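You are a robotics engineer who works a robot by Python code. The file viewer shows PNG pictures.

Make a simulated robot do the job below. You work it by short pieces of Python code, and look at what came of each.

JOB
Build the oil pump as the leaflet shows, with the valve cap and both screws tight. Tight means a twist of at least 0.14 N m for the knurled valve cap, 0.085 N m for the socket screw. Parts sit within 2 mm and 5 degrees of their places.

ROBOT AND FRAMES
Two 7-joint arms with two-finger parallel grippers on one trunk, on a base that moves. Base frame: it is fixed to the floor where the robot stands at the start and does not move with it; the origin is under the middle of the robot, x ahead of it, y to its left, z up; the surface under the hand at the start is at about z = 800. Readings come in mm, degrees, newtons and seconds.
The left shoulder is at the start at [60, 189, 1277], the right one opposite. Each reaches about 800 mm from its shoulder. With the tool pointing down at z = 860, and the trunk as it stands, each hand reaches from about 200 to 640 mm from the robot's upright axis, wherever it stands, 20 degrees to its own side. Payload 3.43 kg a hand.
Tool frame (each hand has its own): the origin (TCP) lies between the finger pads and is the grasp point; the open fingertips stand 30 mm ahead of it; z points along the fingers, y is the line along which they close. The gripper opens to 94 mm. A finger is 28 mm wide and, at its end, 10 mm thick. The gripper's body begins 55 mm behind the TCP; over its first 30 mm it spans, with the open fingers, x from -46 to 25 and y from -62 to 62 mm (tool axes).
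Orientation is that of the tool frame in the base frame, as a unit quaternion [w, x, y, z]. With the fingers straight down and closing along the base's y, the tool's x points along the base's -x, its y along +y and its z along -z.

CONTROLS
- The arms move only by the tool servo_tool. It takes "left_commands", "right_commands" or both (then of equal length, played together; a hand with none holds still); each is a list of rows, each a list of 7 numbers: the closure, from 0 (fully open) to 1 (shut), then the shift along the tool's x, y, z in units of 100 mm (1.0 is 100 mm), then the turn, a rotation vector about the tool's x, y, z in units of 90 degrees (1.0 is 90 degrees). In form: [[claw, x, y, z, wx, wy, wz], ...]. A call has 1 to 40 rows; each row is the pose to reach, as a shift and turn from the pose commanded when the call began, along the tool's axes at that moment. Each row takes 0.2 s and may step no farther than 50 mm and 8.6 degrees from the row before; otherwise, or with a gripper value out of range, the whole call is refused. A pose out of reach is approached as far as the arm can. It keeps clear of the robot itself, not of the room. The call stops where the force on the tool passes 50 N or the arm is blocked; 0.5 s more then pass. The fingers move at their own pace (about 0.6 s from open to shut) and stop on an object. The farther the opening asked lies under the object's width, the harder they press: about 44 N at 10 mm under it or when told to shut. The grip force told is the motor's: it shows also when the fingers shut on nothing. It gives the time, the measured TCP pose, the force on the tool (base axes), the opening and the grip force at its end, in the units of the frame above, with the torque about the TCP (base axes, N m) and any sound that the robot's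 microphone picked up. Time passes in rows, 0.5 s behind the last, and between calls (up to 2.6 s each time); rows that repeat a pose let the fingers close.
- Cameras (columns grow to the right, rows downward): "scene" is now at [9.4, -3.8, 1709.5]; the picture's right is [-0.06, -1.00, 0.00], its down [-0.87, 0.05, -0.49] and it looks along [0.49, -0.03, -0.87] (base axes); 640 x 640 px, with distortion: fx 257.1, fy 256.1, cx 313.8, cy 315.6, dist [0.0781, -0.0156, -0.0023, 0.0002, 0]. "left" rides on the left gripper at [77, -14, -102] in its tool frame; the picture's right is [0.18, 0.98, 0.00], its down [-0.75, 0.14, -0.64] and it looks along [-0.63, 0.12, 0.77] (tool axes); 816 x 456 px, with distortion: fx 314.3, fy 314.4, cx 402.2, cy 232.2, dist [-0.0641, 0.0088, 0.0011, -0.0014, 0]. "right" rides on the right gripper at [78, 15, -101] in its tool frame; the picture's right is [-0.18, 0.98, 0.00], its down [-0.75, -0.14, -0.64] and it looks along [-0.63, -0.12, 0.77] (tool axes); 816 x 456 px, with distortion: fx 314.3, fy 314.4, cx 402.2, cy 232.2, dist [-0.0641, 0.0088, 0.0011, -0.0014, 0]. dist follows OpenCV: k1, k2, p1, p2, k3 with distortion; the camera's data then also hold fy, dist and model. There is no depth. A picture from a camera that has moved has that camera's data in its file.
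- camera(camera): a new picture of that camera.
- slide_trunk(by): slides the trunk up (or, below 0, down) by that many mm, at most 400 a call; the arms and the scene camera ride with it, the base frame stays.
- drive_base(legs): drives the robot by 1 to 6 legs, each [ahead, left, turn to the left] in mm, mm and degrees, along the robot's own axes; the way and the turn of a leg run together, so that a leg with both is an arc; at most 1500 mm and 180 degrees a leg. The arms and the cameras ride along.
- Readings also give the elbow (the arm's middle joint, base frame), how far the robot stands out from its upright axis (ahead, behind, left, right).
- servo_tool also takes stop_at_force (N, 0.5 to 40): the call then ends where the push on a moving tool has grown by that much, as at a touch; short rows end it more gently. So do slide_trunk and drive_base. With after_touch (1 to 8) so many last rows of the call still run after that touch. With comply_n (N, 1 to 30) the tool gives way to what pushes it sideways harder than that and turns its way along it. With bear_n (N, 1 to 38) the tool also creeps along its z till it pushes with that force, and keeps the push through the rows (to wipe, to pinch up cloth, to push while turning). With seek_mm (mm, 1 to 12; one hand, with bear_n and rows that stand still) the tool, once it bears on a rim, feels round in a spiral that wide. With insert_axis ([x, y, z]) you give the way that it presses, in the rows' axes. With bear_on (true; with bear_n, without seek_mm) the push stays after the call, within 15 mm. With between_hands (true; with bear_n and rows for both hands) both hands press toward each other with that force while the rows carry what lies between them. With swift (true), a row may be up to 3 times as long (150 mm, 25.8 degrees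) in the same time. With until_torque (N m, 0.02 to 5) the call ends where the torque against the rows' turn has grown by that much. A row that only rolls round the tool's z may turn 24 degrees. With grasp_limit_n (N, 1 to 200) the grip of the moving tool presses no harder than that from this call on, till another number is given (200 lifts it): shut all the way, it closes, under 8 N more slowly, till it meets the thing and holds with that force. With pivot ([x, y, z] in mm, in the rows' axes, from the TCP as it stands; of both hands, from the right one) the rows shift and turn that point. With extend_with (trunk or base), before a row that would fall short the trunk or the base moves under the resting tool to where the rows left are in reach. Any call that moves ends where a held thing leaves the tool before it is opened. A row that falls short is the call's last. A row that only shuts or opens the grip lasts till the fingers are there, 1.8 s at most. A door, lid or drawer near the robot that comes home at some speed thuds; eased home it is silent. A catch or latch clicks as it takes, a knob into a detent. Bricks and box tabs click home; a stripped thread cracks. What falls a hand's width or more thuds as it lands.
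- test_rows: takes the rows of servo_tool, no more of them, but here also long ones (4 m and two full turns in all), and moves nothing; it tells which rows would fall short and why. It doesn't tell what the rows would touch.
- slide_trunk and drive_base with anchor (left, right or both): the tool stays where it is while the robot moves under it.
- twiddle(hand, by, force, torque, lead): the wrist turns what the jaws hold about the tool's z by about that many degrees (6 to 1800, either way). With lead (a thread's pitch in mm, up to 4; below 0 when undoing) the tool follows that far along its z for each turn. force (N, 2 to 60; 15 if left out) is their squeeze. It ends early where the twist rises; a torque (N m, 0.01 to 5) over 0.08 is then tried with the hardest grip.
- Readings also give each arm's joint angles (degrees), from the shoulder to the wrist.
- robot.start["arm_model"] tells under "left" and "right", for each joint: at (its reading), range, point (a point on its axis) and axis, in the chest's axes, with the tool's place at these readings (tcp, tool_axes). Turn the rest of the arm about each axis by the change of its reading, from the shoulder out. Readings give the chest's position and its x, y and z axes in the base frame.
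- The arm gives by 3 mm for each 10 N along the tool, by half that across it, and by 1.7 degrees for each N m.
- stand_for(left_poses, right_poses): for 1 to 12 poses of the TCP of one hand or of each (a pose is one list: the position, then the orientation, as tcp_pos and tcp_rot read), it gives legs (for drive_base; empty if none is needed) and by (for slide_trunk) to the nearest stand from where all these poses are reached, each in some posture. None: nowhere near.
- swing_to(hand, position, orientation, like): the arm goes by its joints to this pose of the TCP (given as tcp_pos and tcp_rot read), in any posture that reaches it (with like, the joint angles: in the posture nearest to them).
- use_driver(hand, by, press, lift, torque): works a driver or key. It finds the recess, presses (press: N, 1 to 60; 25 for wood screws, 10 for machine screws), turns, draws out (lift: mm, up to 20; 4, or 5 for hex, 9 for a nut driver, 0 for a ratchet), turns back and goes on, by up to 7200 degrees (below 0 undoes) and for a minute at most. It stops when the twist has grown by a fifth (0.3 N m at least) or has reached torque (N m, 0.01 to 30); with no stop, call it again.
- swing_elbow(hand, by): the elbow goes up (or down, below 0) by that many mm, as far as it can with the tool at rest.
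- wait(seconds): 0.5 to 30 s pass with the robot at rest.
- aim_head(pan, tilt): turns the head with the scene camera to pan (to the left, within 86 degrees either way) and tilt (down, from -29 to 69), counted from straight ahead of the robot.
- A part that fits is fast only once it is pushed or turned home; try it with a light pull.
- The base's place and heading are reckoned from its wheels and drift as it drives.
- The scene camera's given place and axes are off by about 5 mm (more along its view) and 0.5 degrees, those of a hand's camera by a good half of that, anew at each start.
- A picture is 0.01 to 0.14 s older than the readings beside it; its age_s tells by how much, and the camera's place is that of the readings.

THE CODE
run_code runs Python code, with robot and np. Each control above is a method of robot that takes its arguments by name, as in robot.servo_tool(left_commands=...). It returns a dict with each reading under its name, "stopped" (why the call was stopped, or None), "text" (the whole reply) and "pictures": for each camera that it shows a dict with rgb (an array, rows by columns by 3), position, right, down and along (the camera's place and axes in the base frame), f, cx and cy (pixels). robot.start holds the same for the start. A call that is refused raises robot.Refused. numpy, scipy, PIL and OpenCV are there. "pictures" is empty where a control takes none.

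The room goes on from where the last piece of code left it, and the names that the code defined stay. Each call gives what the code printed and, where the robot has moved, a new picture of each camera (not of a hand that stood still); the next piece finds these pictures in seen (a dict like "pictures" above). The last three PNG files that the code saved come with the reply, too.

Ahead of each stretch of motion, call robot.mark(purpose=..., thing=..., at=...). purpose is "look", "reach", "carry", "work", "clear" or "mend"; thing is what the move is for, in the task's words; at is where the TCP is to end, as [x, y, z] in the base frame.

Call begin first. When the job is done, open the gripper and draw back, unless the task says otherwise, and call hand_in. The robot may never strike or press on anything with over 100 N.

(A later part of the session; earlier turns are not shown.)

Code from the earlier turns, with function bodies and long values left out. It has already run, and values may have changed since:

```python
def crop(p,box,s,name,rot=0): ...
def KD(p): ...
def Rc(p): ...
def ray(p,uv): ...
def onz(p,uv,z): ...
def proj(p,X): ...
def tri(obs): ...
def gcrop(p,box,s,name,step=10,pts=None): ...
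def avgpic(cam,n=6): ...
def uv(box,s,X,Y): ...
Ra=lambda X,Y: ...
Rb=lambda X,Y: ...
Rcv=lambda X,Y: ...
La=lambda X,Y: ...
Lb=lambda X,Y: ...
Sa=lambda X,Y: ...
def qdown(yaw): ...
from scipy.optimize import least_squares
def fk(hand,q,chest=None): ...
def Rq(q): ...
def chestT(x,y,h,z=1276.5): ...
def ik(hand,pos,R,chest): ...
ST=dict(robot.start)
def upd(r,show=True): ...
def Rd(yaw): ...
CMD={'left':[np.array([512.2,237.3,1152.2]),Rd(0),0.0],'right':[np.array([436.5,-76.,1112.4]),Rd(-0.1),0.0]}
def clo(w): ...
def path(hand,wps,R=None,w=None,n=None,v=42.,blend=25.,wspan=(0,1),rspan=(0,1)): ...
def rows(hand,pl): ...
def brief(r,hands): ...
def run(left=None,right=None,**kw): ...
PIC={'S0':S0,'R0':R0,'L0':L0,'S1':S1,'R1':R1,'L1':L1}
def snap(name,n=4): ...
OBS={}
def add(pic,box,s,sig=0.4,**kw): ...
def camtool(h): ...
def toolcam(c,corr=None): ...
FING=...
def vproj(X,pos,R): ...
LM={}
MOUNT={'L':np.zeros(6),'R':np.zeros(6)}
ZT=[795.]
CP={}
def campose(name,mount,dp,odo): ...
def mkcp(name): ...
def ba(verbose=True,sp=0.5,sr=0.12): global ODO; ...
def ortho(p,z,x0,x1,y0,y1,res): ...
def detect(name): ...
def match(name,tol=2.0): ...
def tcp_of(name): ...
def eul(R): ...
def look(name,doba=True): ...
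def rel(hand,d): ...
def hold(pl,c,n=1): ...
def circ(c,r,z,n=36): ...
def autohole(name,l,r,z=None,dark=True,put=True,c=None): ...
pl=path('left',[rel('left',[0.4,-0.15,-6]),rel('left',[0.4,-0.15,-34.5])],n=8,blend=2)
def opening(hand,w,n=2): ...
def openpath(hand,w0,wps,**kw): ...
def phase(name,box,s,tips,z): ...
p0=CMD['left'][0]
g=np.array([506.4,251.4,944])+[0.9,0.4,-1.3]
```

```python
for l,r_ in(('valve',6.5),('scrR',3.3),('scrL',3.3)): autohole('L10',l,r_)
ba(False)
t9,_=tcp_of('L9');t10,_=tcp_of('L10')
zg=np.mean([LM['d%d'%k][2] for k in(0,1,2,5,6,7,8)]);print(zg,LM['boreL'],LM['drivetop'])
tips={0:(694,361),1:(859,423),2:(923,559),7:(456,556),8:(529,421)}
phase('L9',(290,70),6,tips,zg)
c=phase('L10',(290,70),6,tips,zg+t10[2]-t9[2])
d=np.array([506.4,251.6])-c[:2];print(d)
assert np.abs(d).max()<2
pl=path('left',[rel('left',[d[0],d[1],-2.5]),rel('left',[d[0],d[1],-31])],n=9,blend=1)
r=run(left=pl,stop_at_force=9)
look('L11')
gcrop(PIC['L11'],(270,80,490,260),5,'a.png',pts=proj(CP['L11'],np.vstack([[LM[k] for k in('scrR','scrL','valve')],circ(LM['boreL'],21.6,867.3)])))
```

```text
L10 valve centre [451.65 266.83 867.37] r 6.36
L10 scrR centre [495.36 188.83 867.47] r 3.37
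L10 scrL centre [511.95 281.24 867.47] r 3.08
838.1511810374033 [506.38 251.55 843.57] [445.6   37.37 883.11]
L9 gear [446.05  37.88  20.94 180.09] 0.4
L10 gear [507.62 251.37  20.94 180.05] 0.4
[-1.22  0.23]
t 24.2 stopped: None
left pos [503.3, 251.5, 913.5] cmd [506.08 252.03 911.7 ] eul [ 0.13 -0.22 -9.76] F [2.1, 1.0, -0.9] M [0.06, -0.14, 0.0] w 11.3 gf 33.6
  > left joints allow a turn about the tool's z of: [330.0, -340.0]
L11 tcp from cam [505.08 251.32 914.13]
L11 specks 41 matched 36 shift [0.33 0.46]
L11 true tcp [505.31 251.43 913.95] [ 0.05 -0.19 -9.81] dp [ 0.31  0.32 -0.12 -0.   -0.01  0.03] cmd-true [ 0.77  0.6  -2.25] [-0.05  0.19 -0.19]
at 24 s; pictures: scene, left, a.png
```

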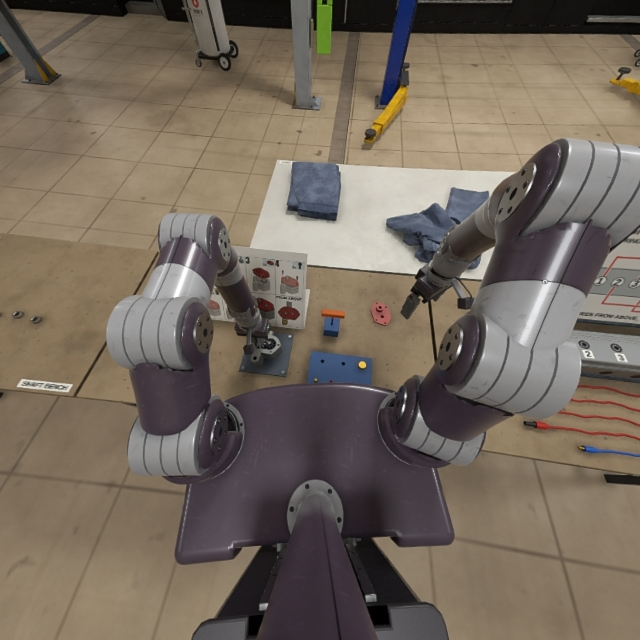

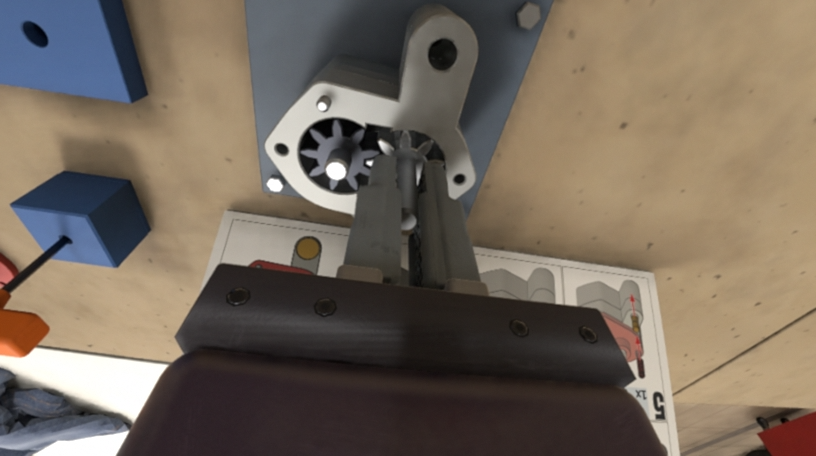

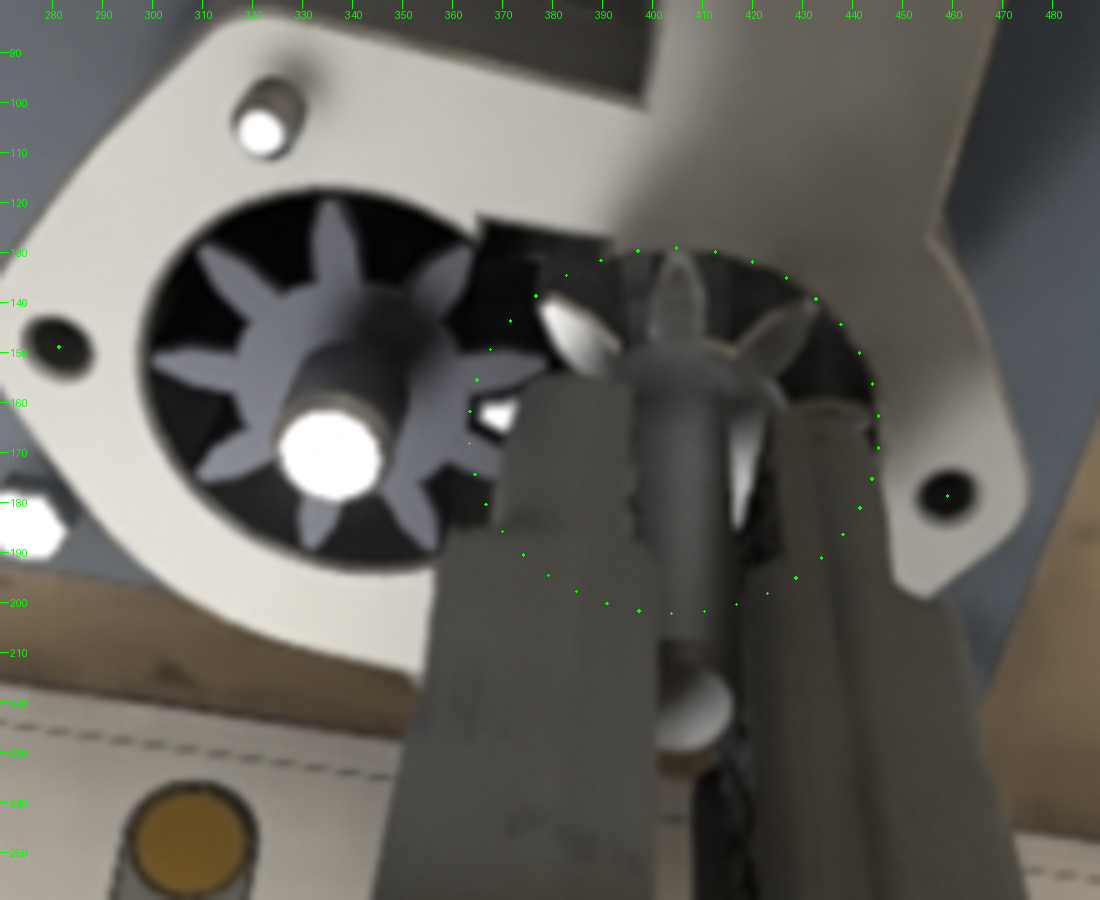

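```python
def pad(a,b):
    n=max(len(a),len(b));return a+[a[-1]]*(n-len(a)),b+[b[-1]]*(n-len(b))
print(LM['cov_boss'],LM['cov_idl'])
p0=CMD['left'][0]
pl=openpath('left',26,[[p0[0],p0[1],985],[440,440,1010]],blend=30,n=11)
g=np.array([*LM['cov_boss'][:2],846])+[0.6,0.7,-0.6]
pr=path('right',[[g[0],g[1],910],g],R=Rd(10.3),w=42,blend=45,n=13)
print(robot.test_rows(left_commands=rows('left',pl),right_commands=rows('right',pr))['text'])
robot.mark(purpose='reach',thing='red cover',at=[654,-207,837])
r=run(left=pl,right=pr)
look('L12');look('R12')
gcrop(PIC['L12'],(130,110,330,280),5,'a.png')
gcrop(PIC['R12'],(290,10,520,270),4.5,'b.png',pts=proj(CP['R12'],[LM[k] for k in LM if k.startswith('cov')]))
```

```text
[ 653.54 -206.65  821.59] [ 620.09 -212.72  805.82]
every row is in reach
t 27.8 stopped: None
left pos [437.8, 438.4, 1010.6] cmd [ 440.  440. 1010.] eul [-0.01  0.11 -9.87] F [-0.3, -0.1, -0.3] M [-0.01, -0.02, 0.0] w 26.4 gf 0.0
right pos [653.9, -205.1, 844.8] cmd [ 654.14 -205.95  845.4 ] eul [ 0.01  0.11 10.55] F [0.2, -0.5, 0.9] M [0.02, -0.05, -0.04] w 42.0 gf 0.0
  > left joints allow a turn about the tool's z of: [130.0, -210.0]
  > right joints allow a turn about the tool's z of: [190.0, -150.0]
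L12 tcp from cam [ 439.16  439.21 1011.04]
L12 specks 43 matched 40 shift [-0.16 -0.85]
L12 true tcp [ 438.92  438.92 1011.28] [-0.02  0.15 -9.88] dp [-0.17 -0.27  0.29 -0.06  0.01  0.02] cmd-true [ 1.08  1.08 -1.28] [ 0.02 -0.15 -0.12]
R12 tcp from cam [ 653.13 -204.98  845.74]
R12 specks 20 matched 19 shift [-0.12 -0.9 ]
R12 true tcp [ 652.97 -205.91  846.07] [ 0.03  0.13 10.35] dp [-0.12 -0.69  0.36 -0.07 -0.03  0.05] cmd-true [ 1.17 -0.04 -0.67] [-0.03 -0.13 -0.05]
at 28 s; pictures: scene, right, left, a.png, b.png
```

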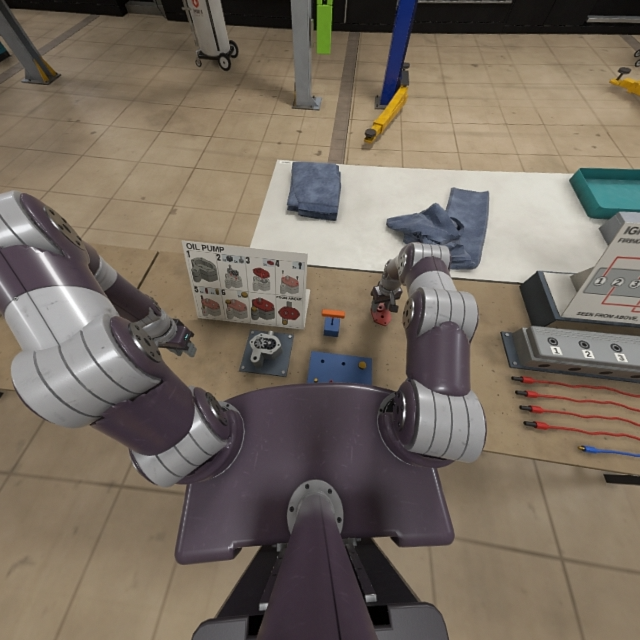

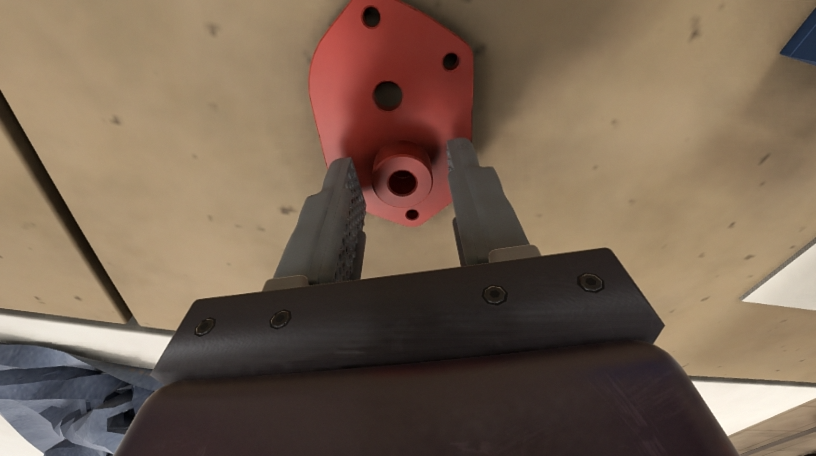

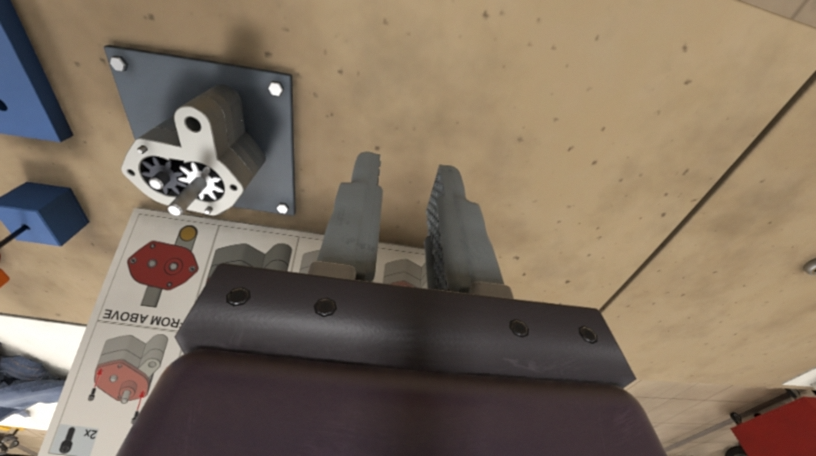

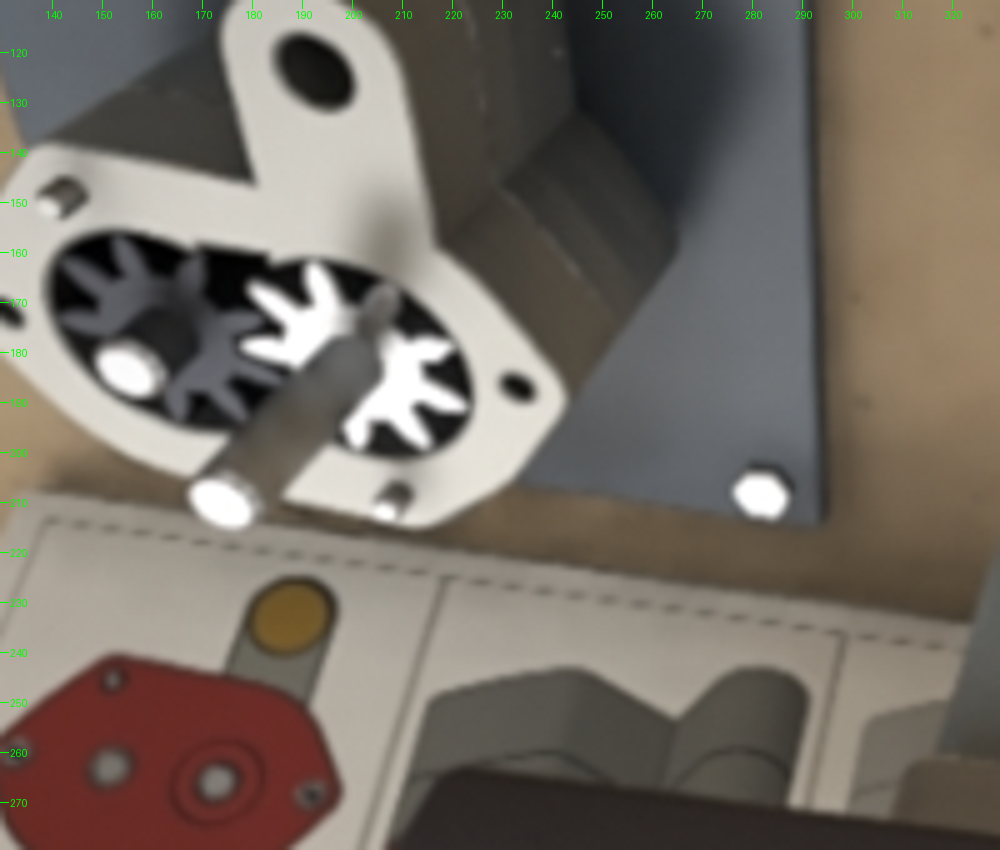

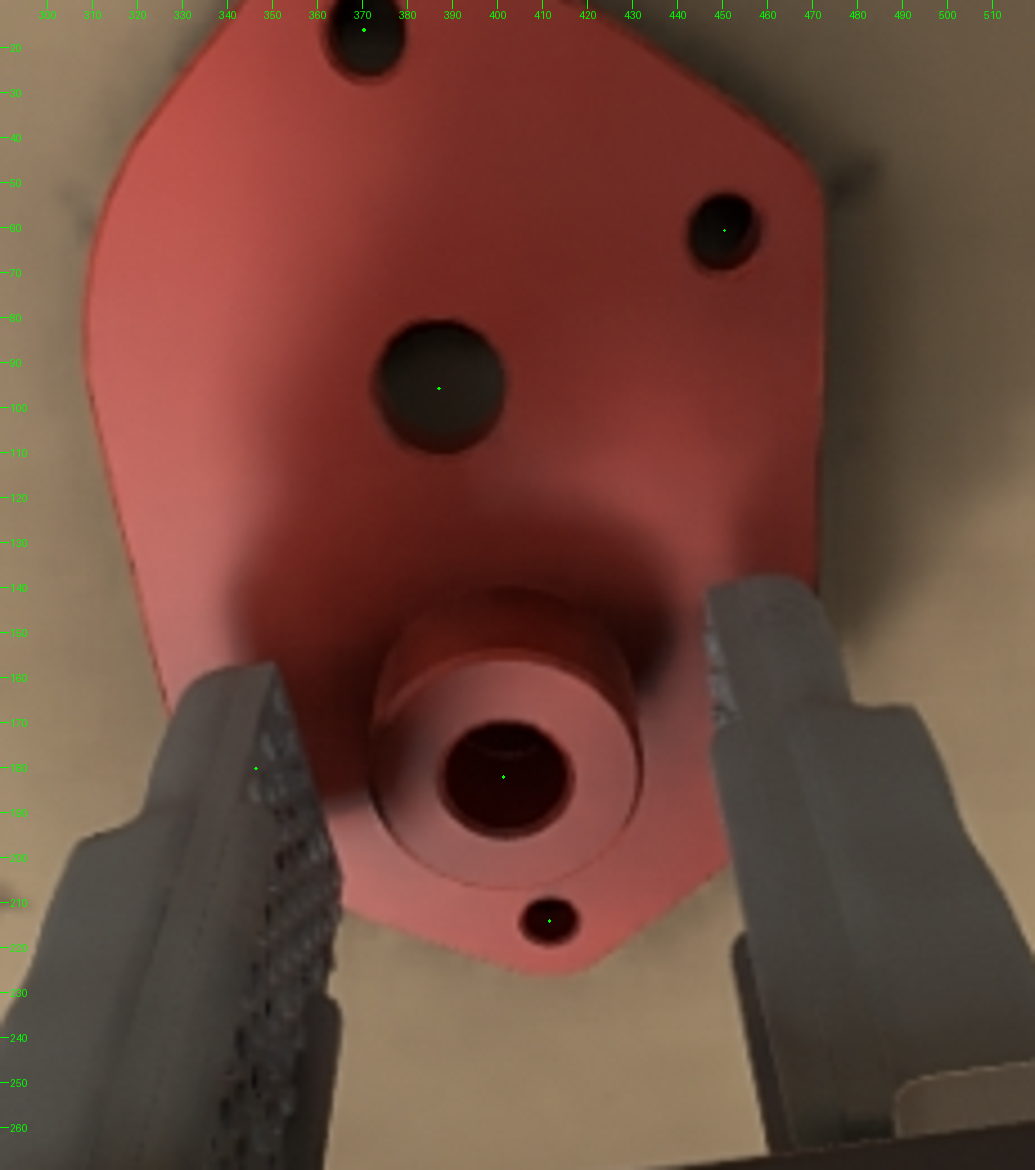

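```python
for l,r_ in(('valve',6.5),('scrL',3.3)): autohole('L12',l,r_)
for l,r_ in(('cov_scrN',3.6),('cov_dow1',3.4),('cov_idl',6.5),('cov_boss',6.5),('cov_scrF',3.6)): autohole('R12',l,r_)
FING['R']+=[(1,-21,uv((290,10),4.5,275,662),.7),(-1,-21,uv((290,10),4.5,342,876),1.),(1,21,uv((290,10),4.5,706,588),.7)]
add('L12',(130,110),5,0.4,Itop=(128,370),Dtop=(221,503),dowN=(49,207),dowF=(386,511),bolt4=(761,496))
add('L11',(270,80),5,0.4,Itop=(330,455),dowN=(260,134))
add('L10',(290,70),6,0.4,Itop=(334,436),dowN=(267,94))
add('L7',(310,60),5,0.4,Itop=(483,504))
ba(False)
for l in('cov_scrN','cov_dow1','cov_dow2','cov_idl','cov_boss','cov_scrF','Itop','dowN'):print(l,LM[l])
print(onz(CP['L12'],OBS[('L12','Dtop')][:2],911.5),onz(CP['L12'],OBS[('L12','dowF')][:2],LM['dowN'][2]),ZT)
t,R=tcp_of('R12');d=np.r_[LM['cov_boss'][:2],LM['cov_idl'][2]+32]-t;print(d)
assert np.abs(d[:2]).max()<2
pl=path('right',[rel('right',d)],w=36,n=2);pl=hold(hold(pl,clo(36),1),1.0,1)
r=run(right=pl,grasp_limit_n=200)
look('R13')
gcrop(PIC['R13'],(280,0,520,250),4.5,'b.png',pts=proj(CP['R13'],[LM[k] for k in LM if k.startswith('cov')]))
```

```text
L12 valve centre [451.63 266.97 867.32] r 6.37
L12 scrL centre [512.02 281.33 867.38] r 3.09
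R12 cov_scrN centre [ 590.82 -217.77  805.83] r 3.51
R12 cov_dow1 centre [ 606.45 -186.61  805.74] r 3.3
R12 cov_idl centre [ 620.23 -212.54  805.72] r 6.41
R12 cov_boss centre [ 654.02 -206.56  821.5 ] r 6.87
R12 cov_scrF centre [ 683.28 -201.03  805.82] r 3.6
cov_scrN [ 590.88 -217.81  805.75]
cov_dow1 [ 606.53 -186.63  805.52]
cov_dow2 [ 661.89 -234.64  805.58]
cov_idl [ 620.32 -212.59  805.53]
cov_boss [ 654.07 -206.6   821.33]
cov_scrF [ 683.31 -201.07  805.75]
Itop [500.55 218.26 879.92]
dowN [471.69 214.4  873.68]
[506.27 251.77 911.5 ] [535.85 249.59 873.68] [np.float64(797.7481613069264)]
[ 1.15 -0.68 -8.53]
t 29.0 stopped: None
right pos [653.5, -206.8, 838.9] cmd [ 655.29 -206.63  836.87] eul [ 0.02  0.23 10.55] F [-1.2, -0.7, 2.6] M [-0.06, -0.01, 0.01] w 27.1 gf 43.6
  > left_mean force: [0.11, -0.08, 0.27]
  > right_mean force: [-0.38, 0.0, 2.72]
  > right joints allow a turn about the tool's z of: [190.0, -150.0]
R13 tcp from cam [ 654.63 -205.9   837.68]
R13 specks 20 matched 15 shift [0.72 1.85]
R13 true tcp [ 654.37 -206.56  838.55] [ 0.02  0.15 10.34] dp [-0.38 -0.39  0.76  0.05 -0.04  0.02] cmd-true [ 0.92 -0.07 -1.68] [-0.02 -0.15 -0.04]
at 29 s; pictures: scene, right, b.png
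```

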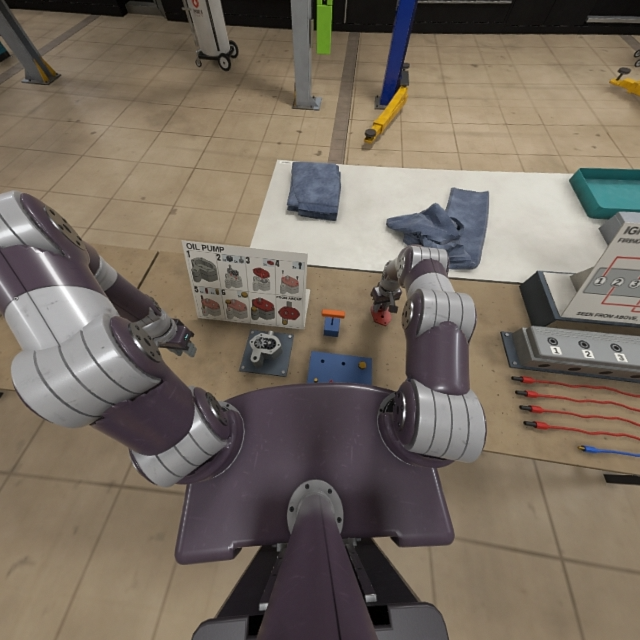

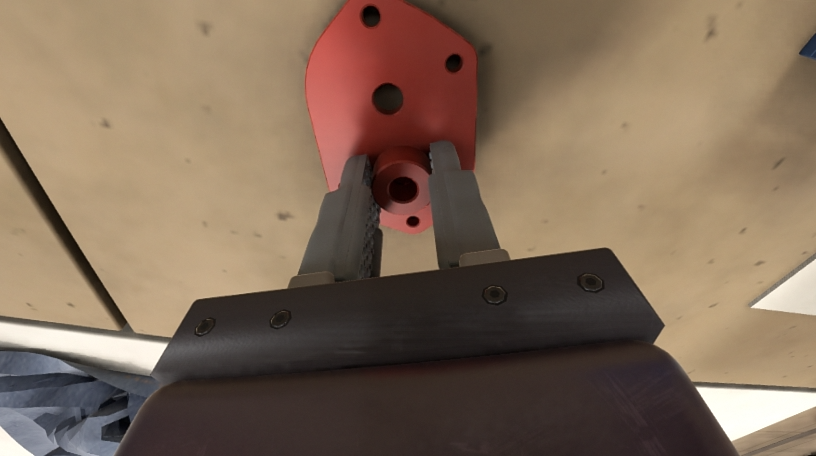

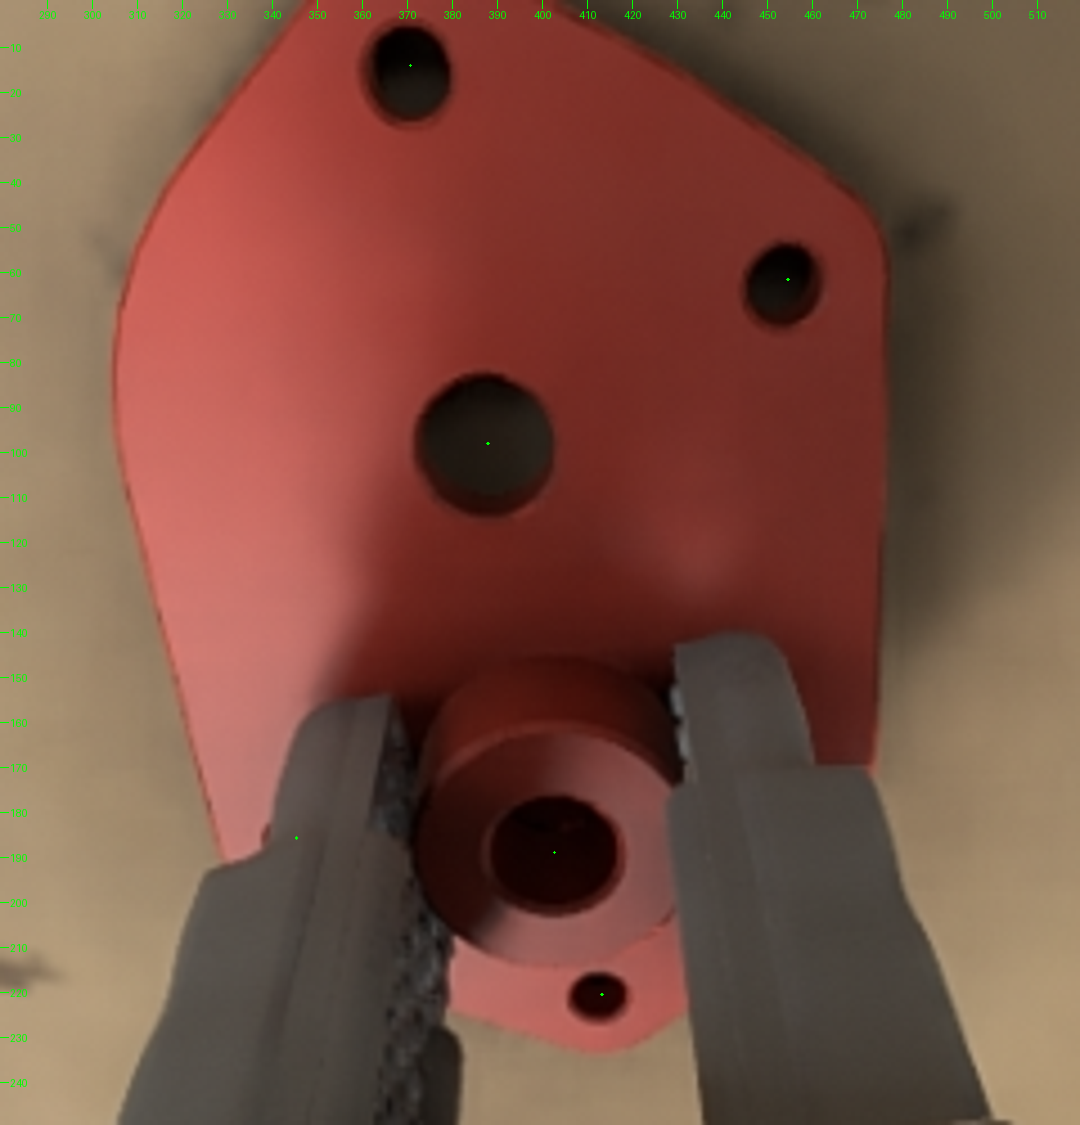

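```python
gcrop(PIC['L1'],(110,35,255,135),8,'a.png')
gcrop(PIC['L5'],(0,150,210,345),5,'b.png')
gcrop(PIC['L11'],(0,160,170,370),5,'c.png')
```

```text
at 29 s; pictures: a.png, b.png, c.png
```

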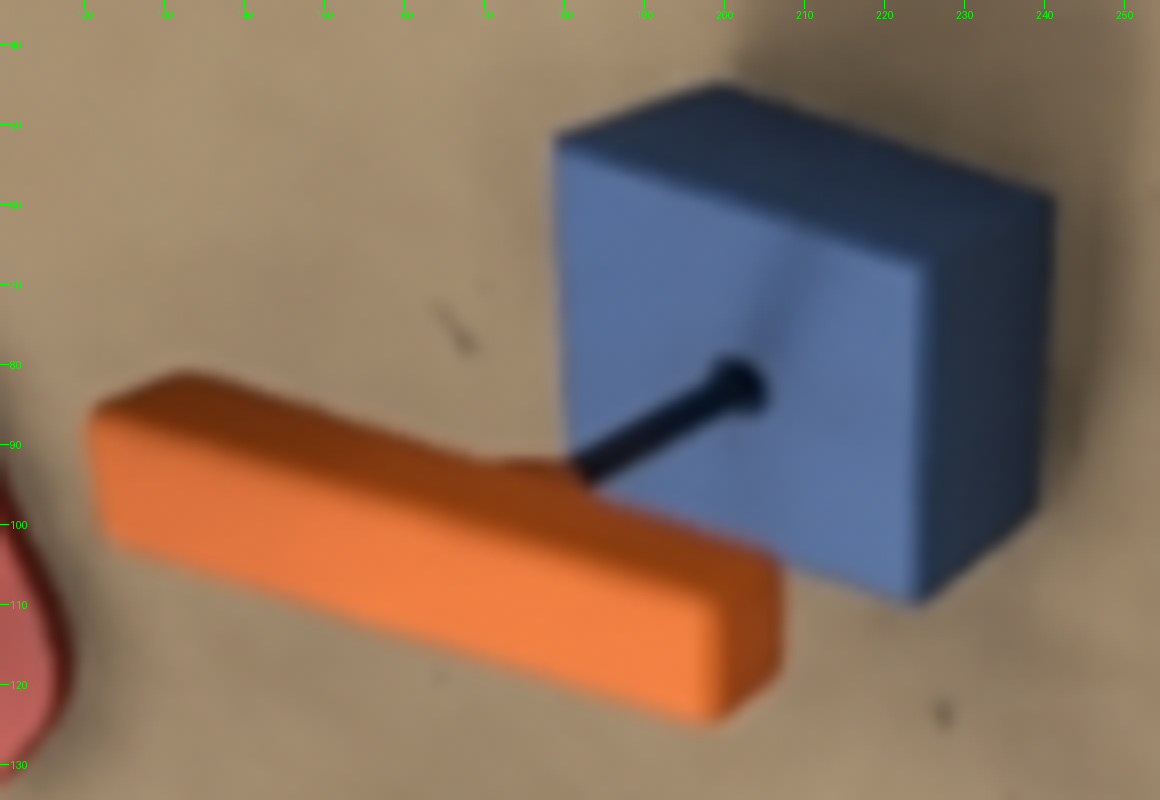

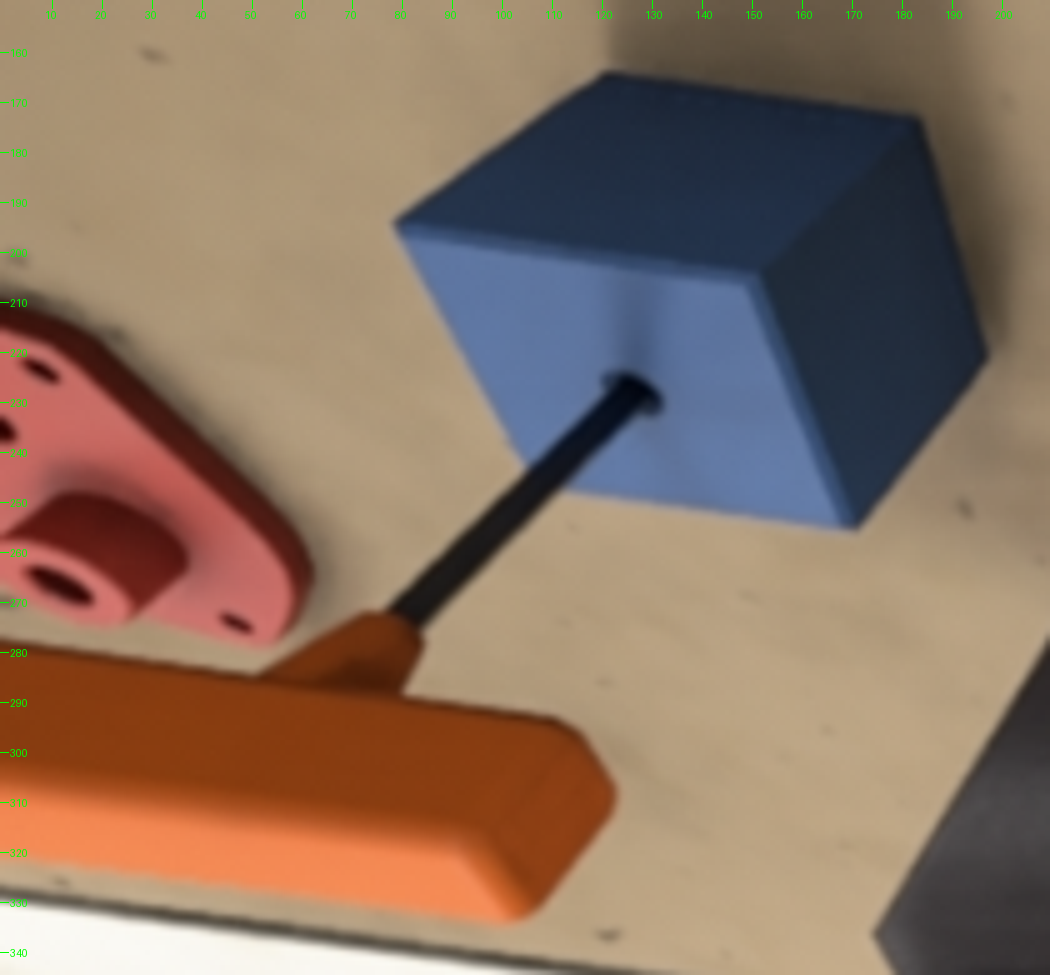

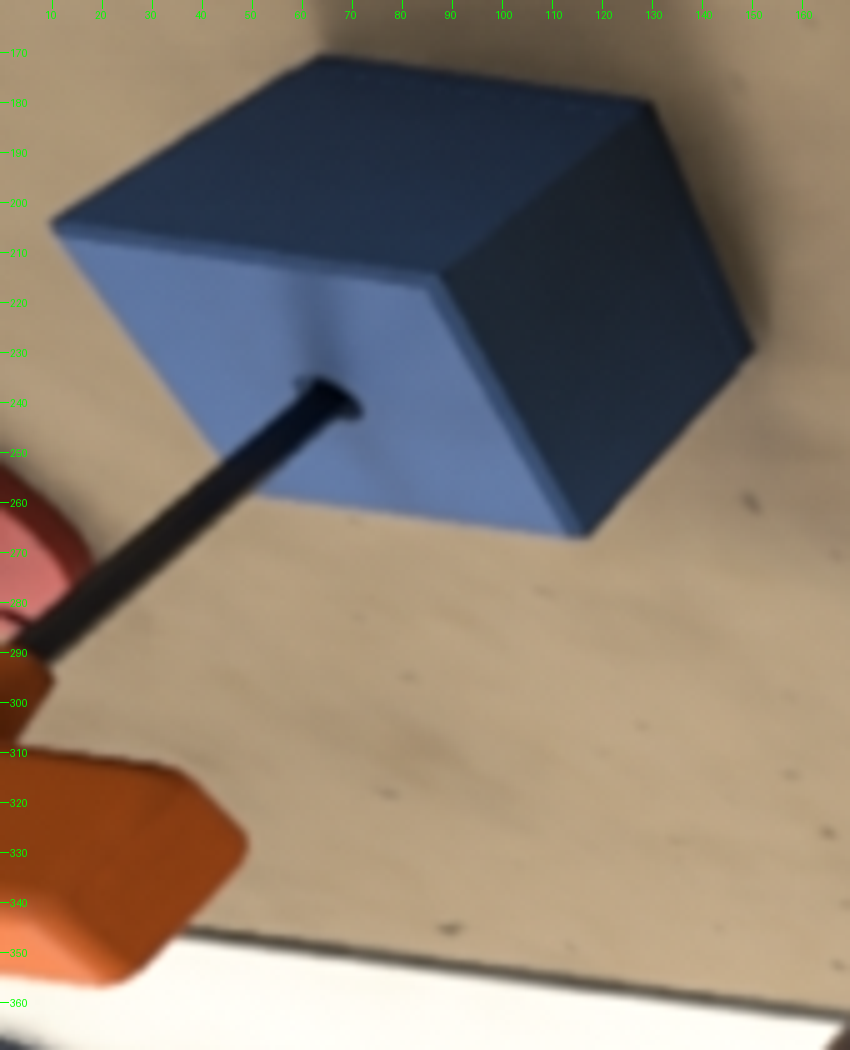

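```python
add('L1',(110,35),8,0.5,keyhole=(739,386),hNR=(90,413),hFR=(106,543),hNL=(712,602),hFL=(714,725))
add('L5',(0,150),5,0.5,keyhole=(633,393),hNL=(464,844),hFL=(523,921))
add('L11',(0,160),5,0.5,keyhole=(328,398),hNL=(48,898),hFL=(124,984))
add('R1',(305,125),6,0.5,keyhole=(1016,270),hNR=(886,464),hFR=(888,543))
ba(False)
for l in('keyhole','hNR','hFR','hNL','hFL'):print(l,LM[l])
S=seen['scene']
print('leaflet bottom',onz(S,(304,328),800),onz(S,(197,318),800),'top at z',[onz(S,(306,254),z) for z in(1000,1050,1100)])
t13,R13=tcp_of('R13')
COV={}
for l,r_ in(('cov_scrN',3.6),('cov_dow1',3.4),('cov_idl',6.5),('cov_boss',6.5),('cov_scrF',3.6)): COV[l]=R13.inv().apply(autohole('R13',l,r_,put=False)-t13)
print(COV)
p0=CMD['right'][0];g=np.array([506.4,251.7,962])+[0.6,0.6,-0.7]
pl=path('right',[[p0[0]-10,p0[1],960],[535,-90,1020],[490,120,1015],[g[0],g[1],1000],g],R=Rd(79.7),blend=60,rspan=(0.08,0.9))
print(len(pl));print(np.array([p[0] for p in pl]))
print(robot.test_rows(right_commands=rows('right',pl))['text'])
```

```text
keyhole [576.68  -6.7  847.44]
hNR [562.59 -44.37 931.63]
hFR [578.27 -45.69 934.51]
hNL [575.85  31.9  932.05]
hFL [591.8   29.57 933.81]
leaflet bottom [592.73  94.71 800.  ] [661.12 517.44 800.  ] top at z [array([ 793.79,   73.27, 1000.  ]), array([ 747.43,   73.86, 1050.  ]), array([ 701.08,   74.46, 1100.  ])]
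R13 cov_scrN centre [ 590.84 -218.    805.57] r 3.61
R13 cov_dow1 centre [ 607.18 -187.03  805.33] r 3.31
R13 cov_idl centre [ 620.89 -212.86  805.35] r 6.39
R13 cov_boss centre [ 654.22 -207.84  821.16] r 7.29
R13 cov_scrF centre [ 683.8  -201.48  805.56] r 3.51
{'cov_scrN': array([64.46,  0.14, 33.15]), 'cov_dow1': array([42.83, 27.67, 33.34]), 'cov_idl': array([33.98, -0.2 , 33.28]), 'cov_boss': array([ 0.33, -1.24, 17.39]), 'cov_scrF': array([-29.95,  -0.31,  32.9 ])}
24
[[ 655.02 -206.63  840.17]
 [ 654.25 -206.63  849.7 ]
 [ 653.02 -206.63  864.88]
 [ 651.37 -206.63  885.17]
 [ 649.08 -206.32  909.94]
 [ 642.5  -201.52  937.52]
 [ 628.34 -188.14  962.94]
 [ 607.36 -166.52  980.59]
 [ 583.31 -141.09  993.72]
 [ 558.98 -113.4  1006.6 ]
 [ 538.74  -79.89 1015.41]
 [ 524.9   -41.75 1018.67]
 [ 516.13   -1.92 1017.9 ]
 [ 507.7    37.4  1016.97]
 [ 499.84   75.67 1015.97]
 [ 495.46  112.73 1014.15]
 [ 495.    147.72 1011.48]
 [ 497.67  179.71 1008.23]
 [ 501.32  208.11 1004.61]
 [ 504.4   232.1   998.88]
 [ 506.6   249.22  988.64]
 [ 507.    252.3   974.17]
 [ 507.    252.3   964.61]
 [ 507.    252.3   961.3 ]]
every row is in reach
at 29 s; pictures: scene
```

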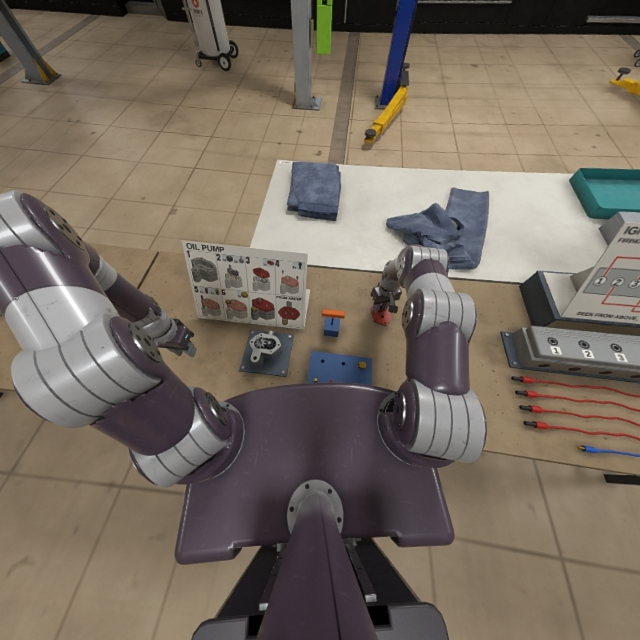

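```python
robot.mark(purpose='carry',thing='red cover',at=[506,252,908])
r=run(right=pl)
look('R14');look('L14')
t,R=tcp_of('R14')
gcrop(PIC['R14'],(280,0,560,250),4.5,'b.png',pts=proj(CP['R14'],[t+R.apply(v) for v in COV.values()]+[LM['valve']]))
gcrop(PIC['L14'],(40,90,280,290),5,'a.png',pts=proj(CP['L14'],[t+R.apply(v) for v in COV.values()]+[LM['valve']]))
```

```text
t 34.6 stopped: None
right pos [503.8, 251.2, 960.9] cmd [507.  252.3 961.3] eul [ 0.15  0.18 79.86] F [-0.7, -0.5, -1.2] M [0.0, -0.03, -0.02] w 27.1 gf 43.4
  > right joints allow a turn about the tool's z of: [200.0, -140.0]
R14 tcp from cam [502.39 252.38 960.52]
R14 specks 35 matched 20 shift [ 2.62 -1.48]
R14 true tcp [503.96 251.89 961.19] [ 0.   -0.05 79.67] dp [ 1.02 -0.75  0.32 -0.07 -0.12 -0.11] cmd-true [3.04 0.41 0.11] [-0.    0.05  0.03]
L14 tcp from cam [ 436.84  440.51 1010.33]
L14 specks 36 matched 36 shift [ 1.46 -1.03]
L14 true tcp [ 437.38  440.14 1010.82] [-0.06  0.08 -9.91] dp [ 0.48 -0.43  0.43 -0.06 -0.1   0.01] cmd-true [ 2.62 -0.14 -0.82] [ 0.06 -0.08 -0.09]
at 35 s; pictures: scene, right, b.png, a.png
```

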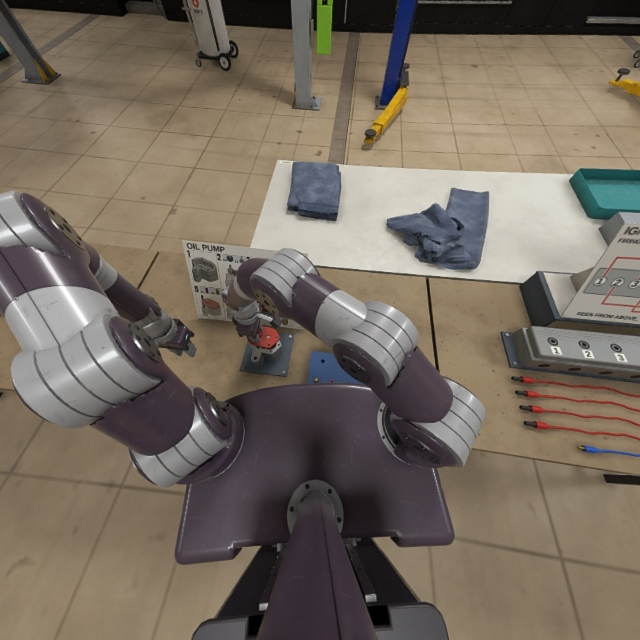

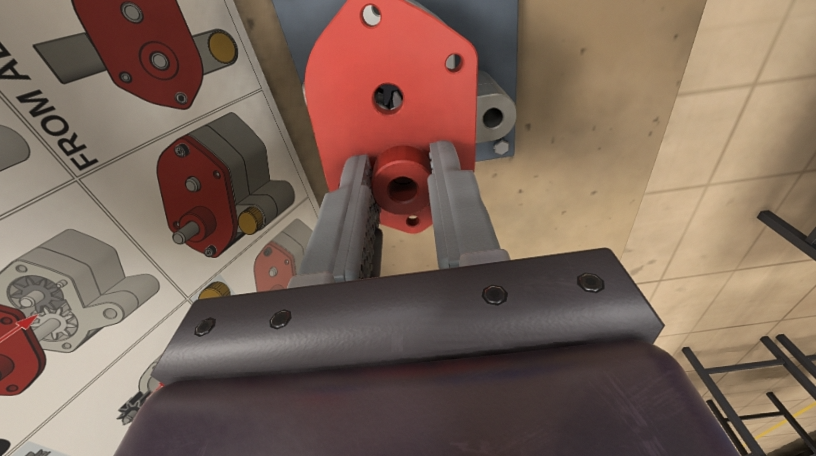

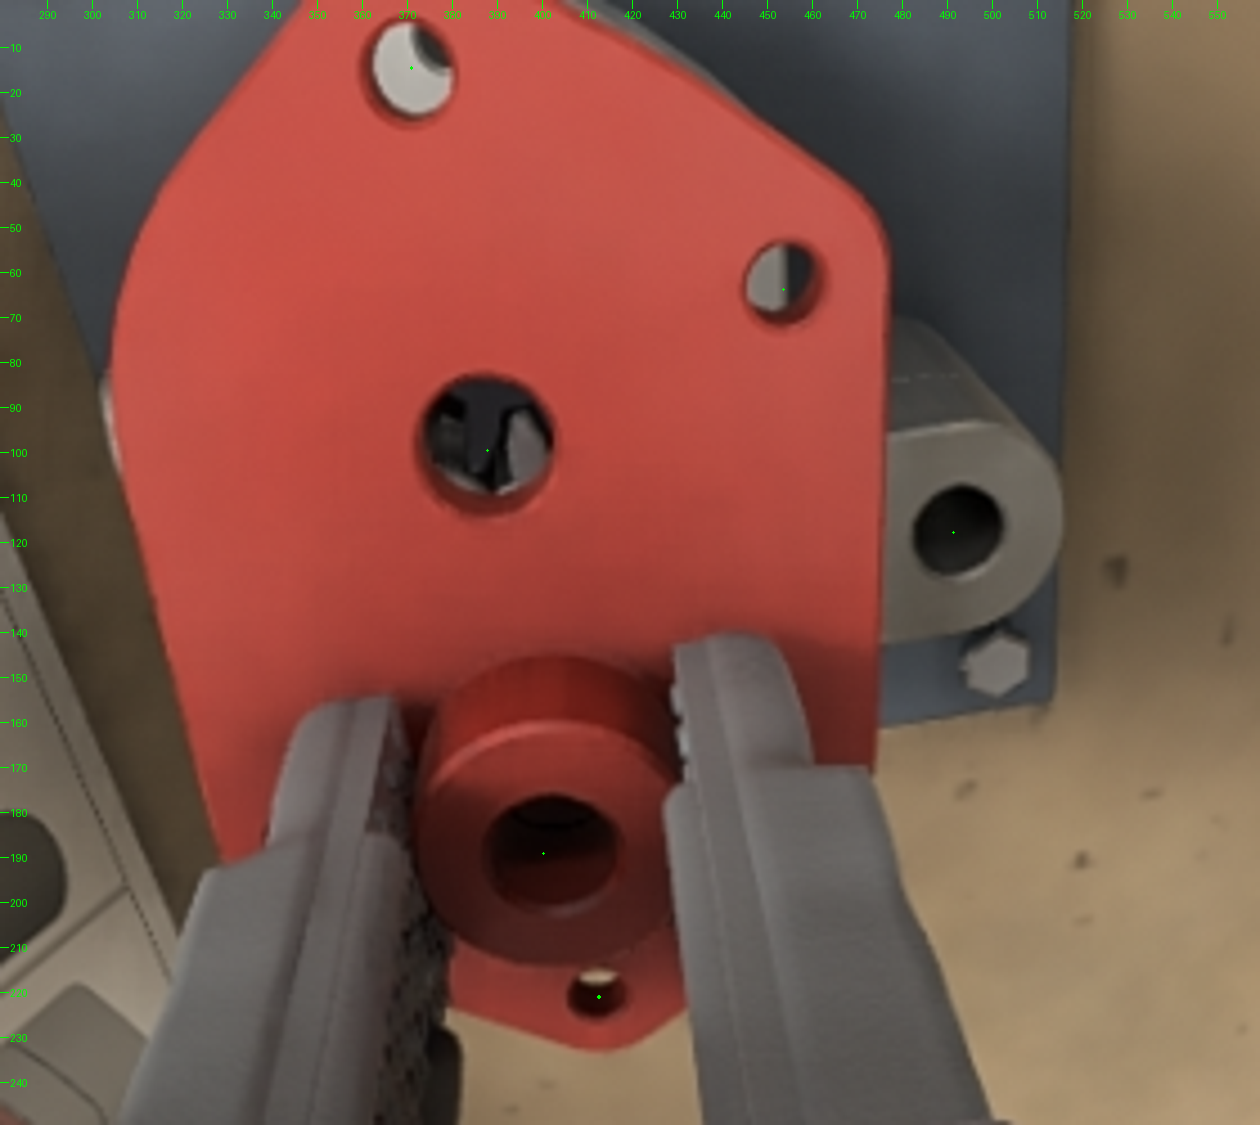

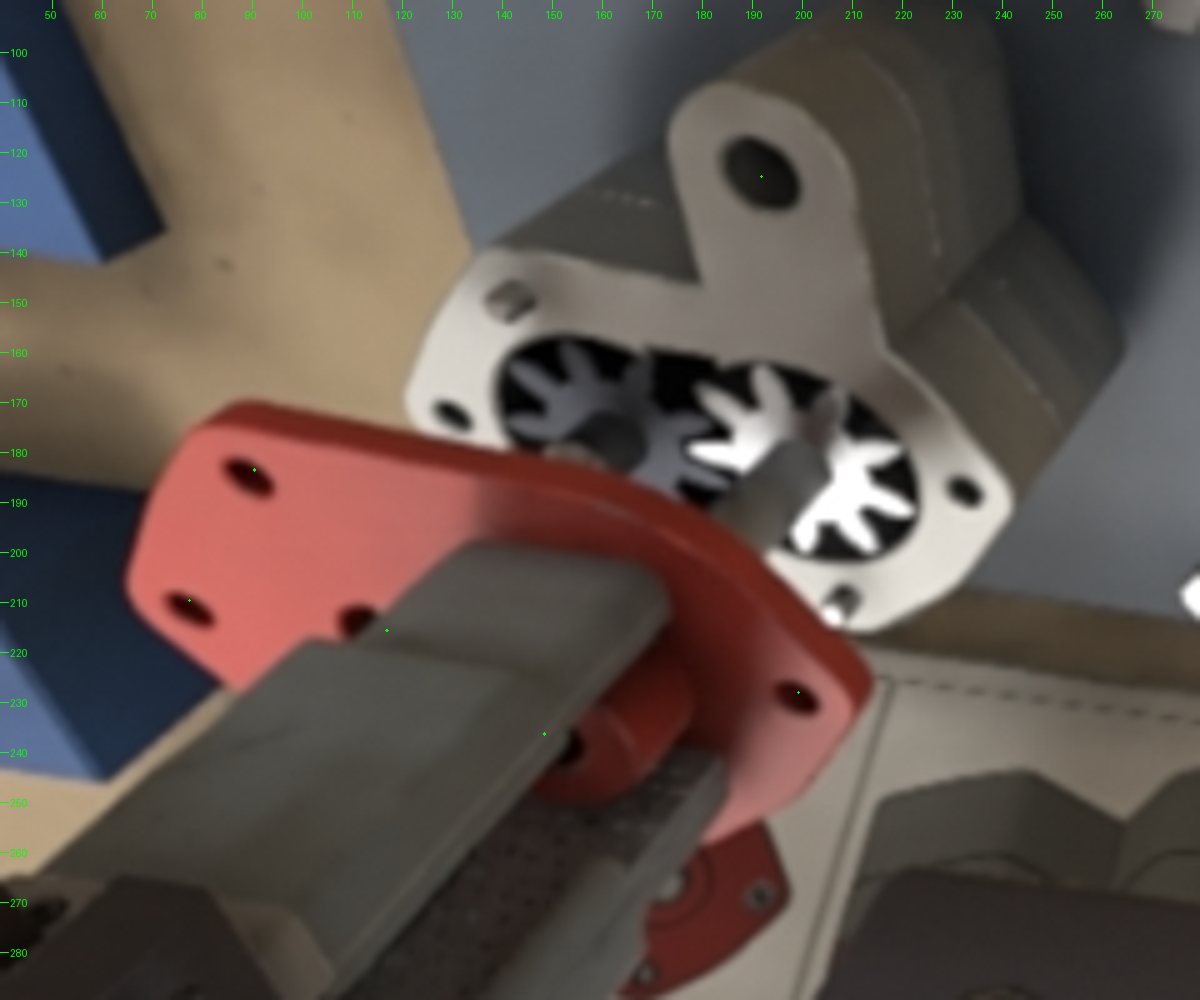

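```python
add('R14',(280,0),4.5,0.3,valve=(958,530),bolt3=(995,663),cA=(408,71),cB=(783,282),cC=(597,995))
add('L14',(40,90),5,0.3,cA=(190,609),cB=(248,477),cC=(797,698))
for l,r_ in(('valve',6.5),('scrR',3.3),('scrL',3.3)): autohole('L14',l,r_)
ba(False);match('R14');ba(False)
t,R=tcp_of('R14');print(t,eul(R))
for l in('cA','cB','cC','scrR','dowN','scrL'):print(l,LM[l],R.inv().apply(LM[l]-t))
for l,x in(('cA',(408,71)),('cB',(783,282)),('cC',(597,995)),('idl',(485,445))): print(l,onz(CP['R14'],uv((280,0),4.5,*x),t[2]-33))
print('boss',onz(CP['R14'],uv((280,0),4.5,553,855),t[2]-17.3))
print(ST['robot x, y, heading'],ST['chest position'],MOUNT)
```

```text
L14 valve centre [450.56 267.37 867.28] r 6.24
L14 scrR centre [494.6  189.08 867.4 ] r 3.06
L14 scrL centre [511.29 281.55 867.33] r 3.16
R14 specks 35 matched 21 shift [ 0.   -0.01]
[504.28 252.12 961.31] [ 0.07 -0.   79.75]
cA [492.97 188.76 928.97] [64.36 -0.18 32.34]
cB [469.41 214.1  928.81] [43.63 27.52 32.53]
cC [510.03 280.96 928.76] [-29.4   -0.55  32.54]
scrR [494.58 189.06 867.48] [63.78 -1.78 93.83]
dowN [470.88 214.55 873.81] [42.92 26.08 87.52]
scrL [511.18 281.5  867.4 ] [-30.13  -1.66  93.91]
cA [493.02 188.79 928.31]
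cB [469.35 214.21 928.31]
cC [510.05 281.25 928.31]
idl [498.43 218.04 928.31]
boss [504.65 252.04 944.01]
[127.2, 83.8, -0.1] [127.8, 87.9, 1277.6] {'L': array([-0.41, -2.32, -1.3 , -0.27, -0.37,  0.04]), 'R': array([-1.06,  3.97,  5.02,  0.1 , -0.01, -0.07])}
at 35 s; pictures: none, as the robot has not moved
```

```python
pl=path('right',[rel('right',[1.25,0.25,-4]),rel('right',[1.25,0.25,-55.5])],R=Rd(79.7+0.25),n=14,blend=1.5,rspan=(0,0.3))
r=run(right=pl,stop_at_force=12)
look('R15');look('L15')
gcrop(PIC['R15'],(280,0,580,260),4,'b.png',pts=proj(CP['R15'],[LM[k] for k in('valve','Itop','dowN','scrR')]))
gcrop(PIC['L15'],(80,90,280,270),6,'a.png',pts=proj(CP['L15'],[LM[k]+[0,0,8] for k in('scrR','scrL')]))
```

```text
t 37.8 stopped: None
right pos [506.2, 252.1, 909.4] cmd [508.25 252.55 905.8 ] eul [ 0.07  0.09 80.02] F [-2.5, 2.8, 3.7] M [0.1, -0.05, 0.1] w 27.1 gf 44.0
  > right joints allow a turn about the tool's z of: [200.0, -140.0]
R15 tcp from cam [505.43 253.39 907.86]
R15 specks 26 matched 17 shift [-0.87 -0.95]
R15 true tcp [505.77 252.93 908.22] [ 0.03 -0.11 79.79] dp [-0.11 -0.67  0.08 -0.04  0.1   0.05] cmd-true [ 2.48 -0.38 -2.42] [-0.03  0.11  0.16]
L15 tcp from cam [ 437.46  439.61 1011.04]
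L15 specks 36 matched 34 shift [-0.97  1.24]
L15 true tcp [ 437.    439.98 1011.12] [-0.06  0.12 -9.9 ] dp [-0.42  0.49  0.1   0.09  0.07 -0.  ] cmd-true [ 3.    0.02 -1.12] [ 0.06 -0.12 -0.1 ]
at 38 s; pictures: scene, right, b.png, a.png
```

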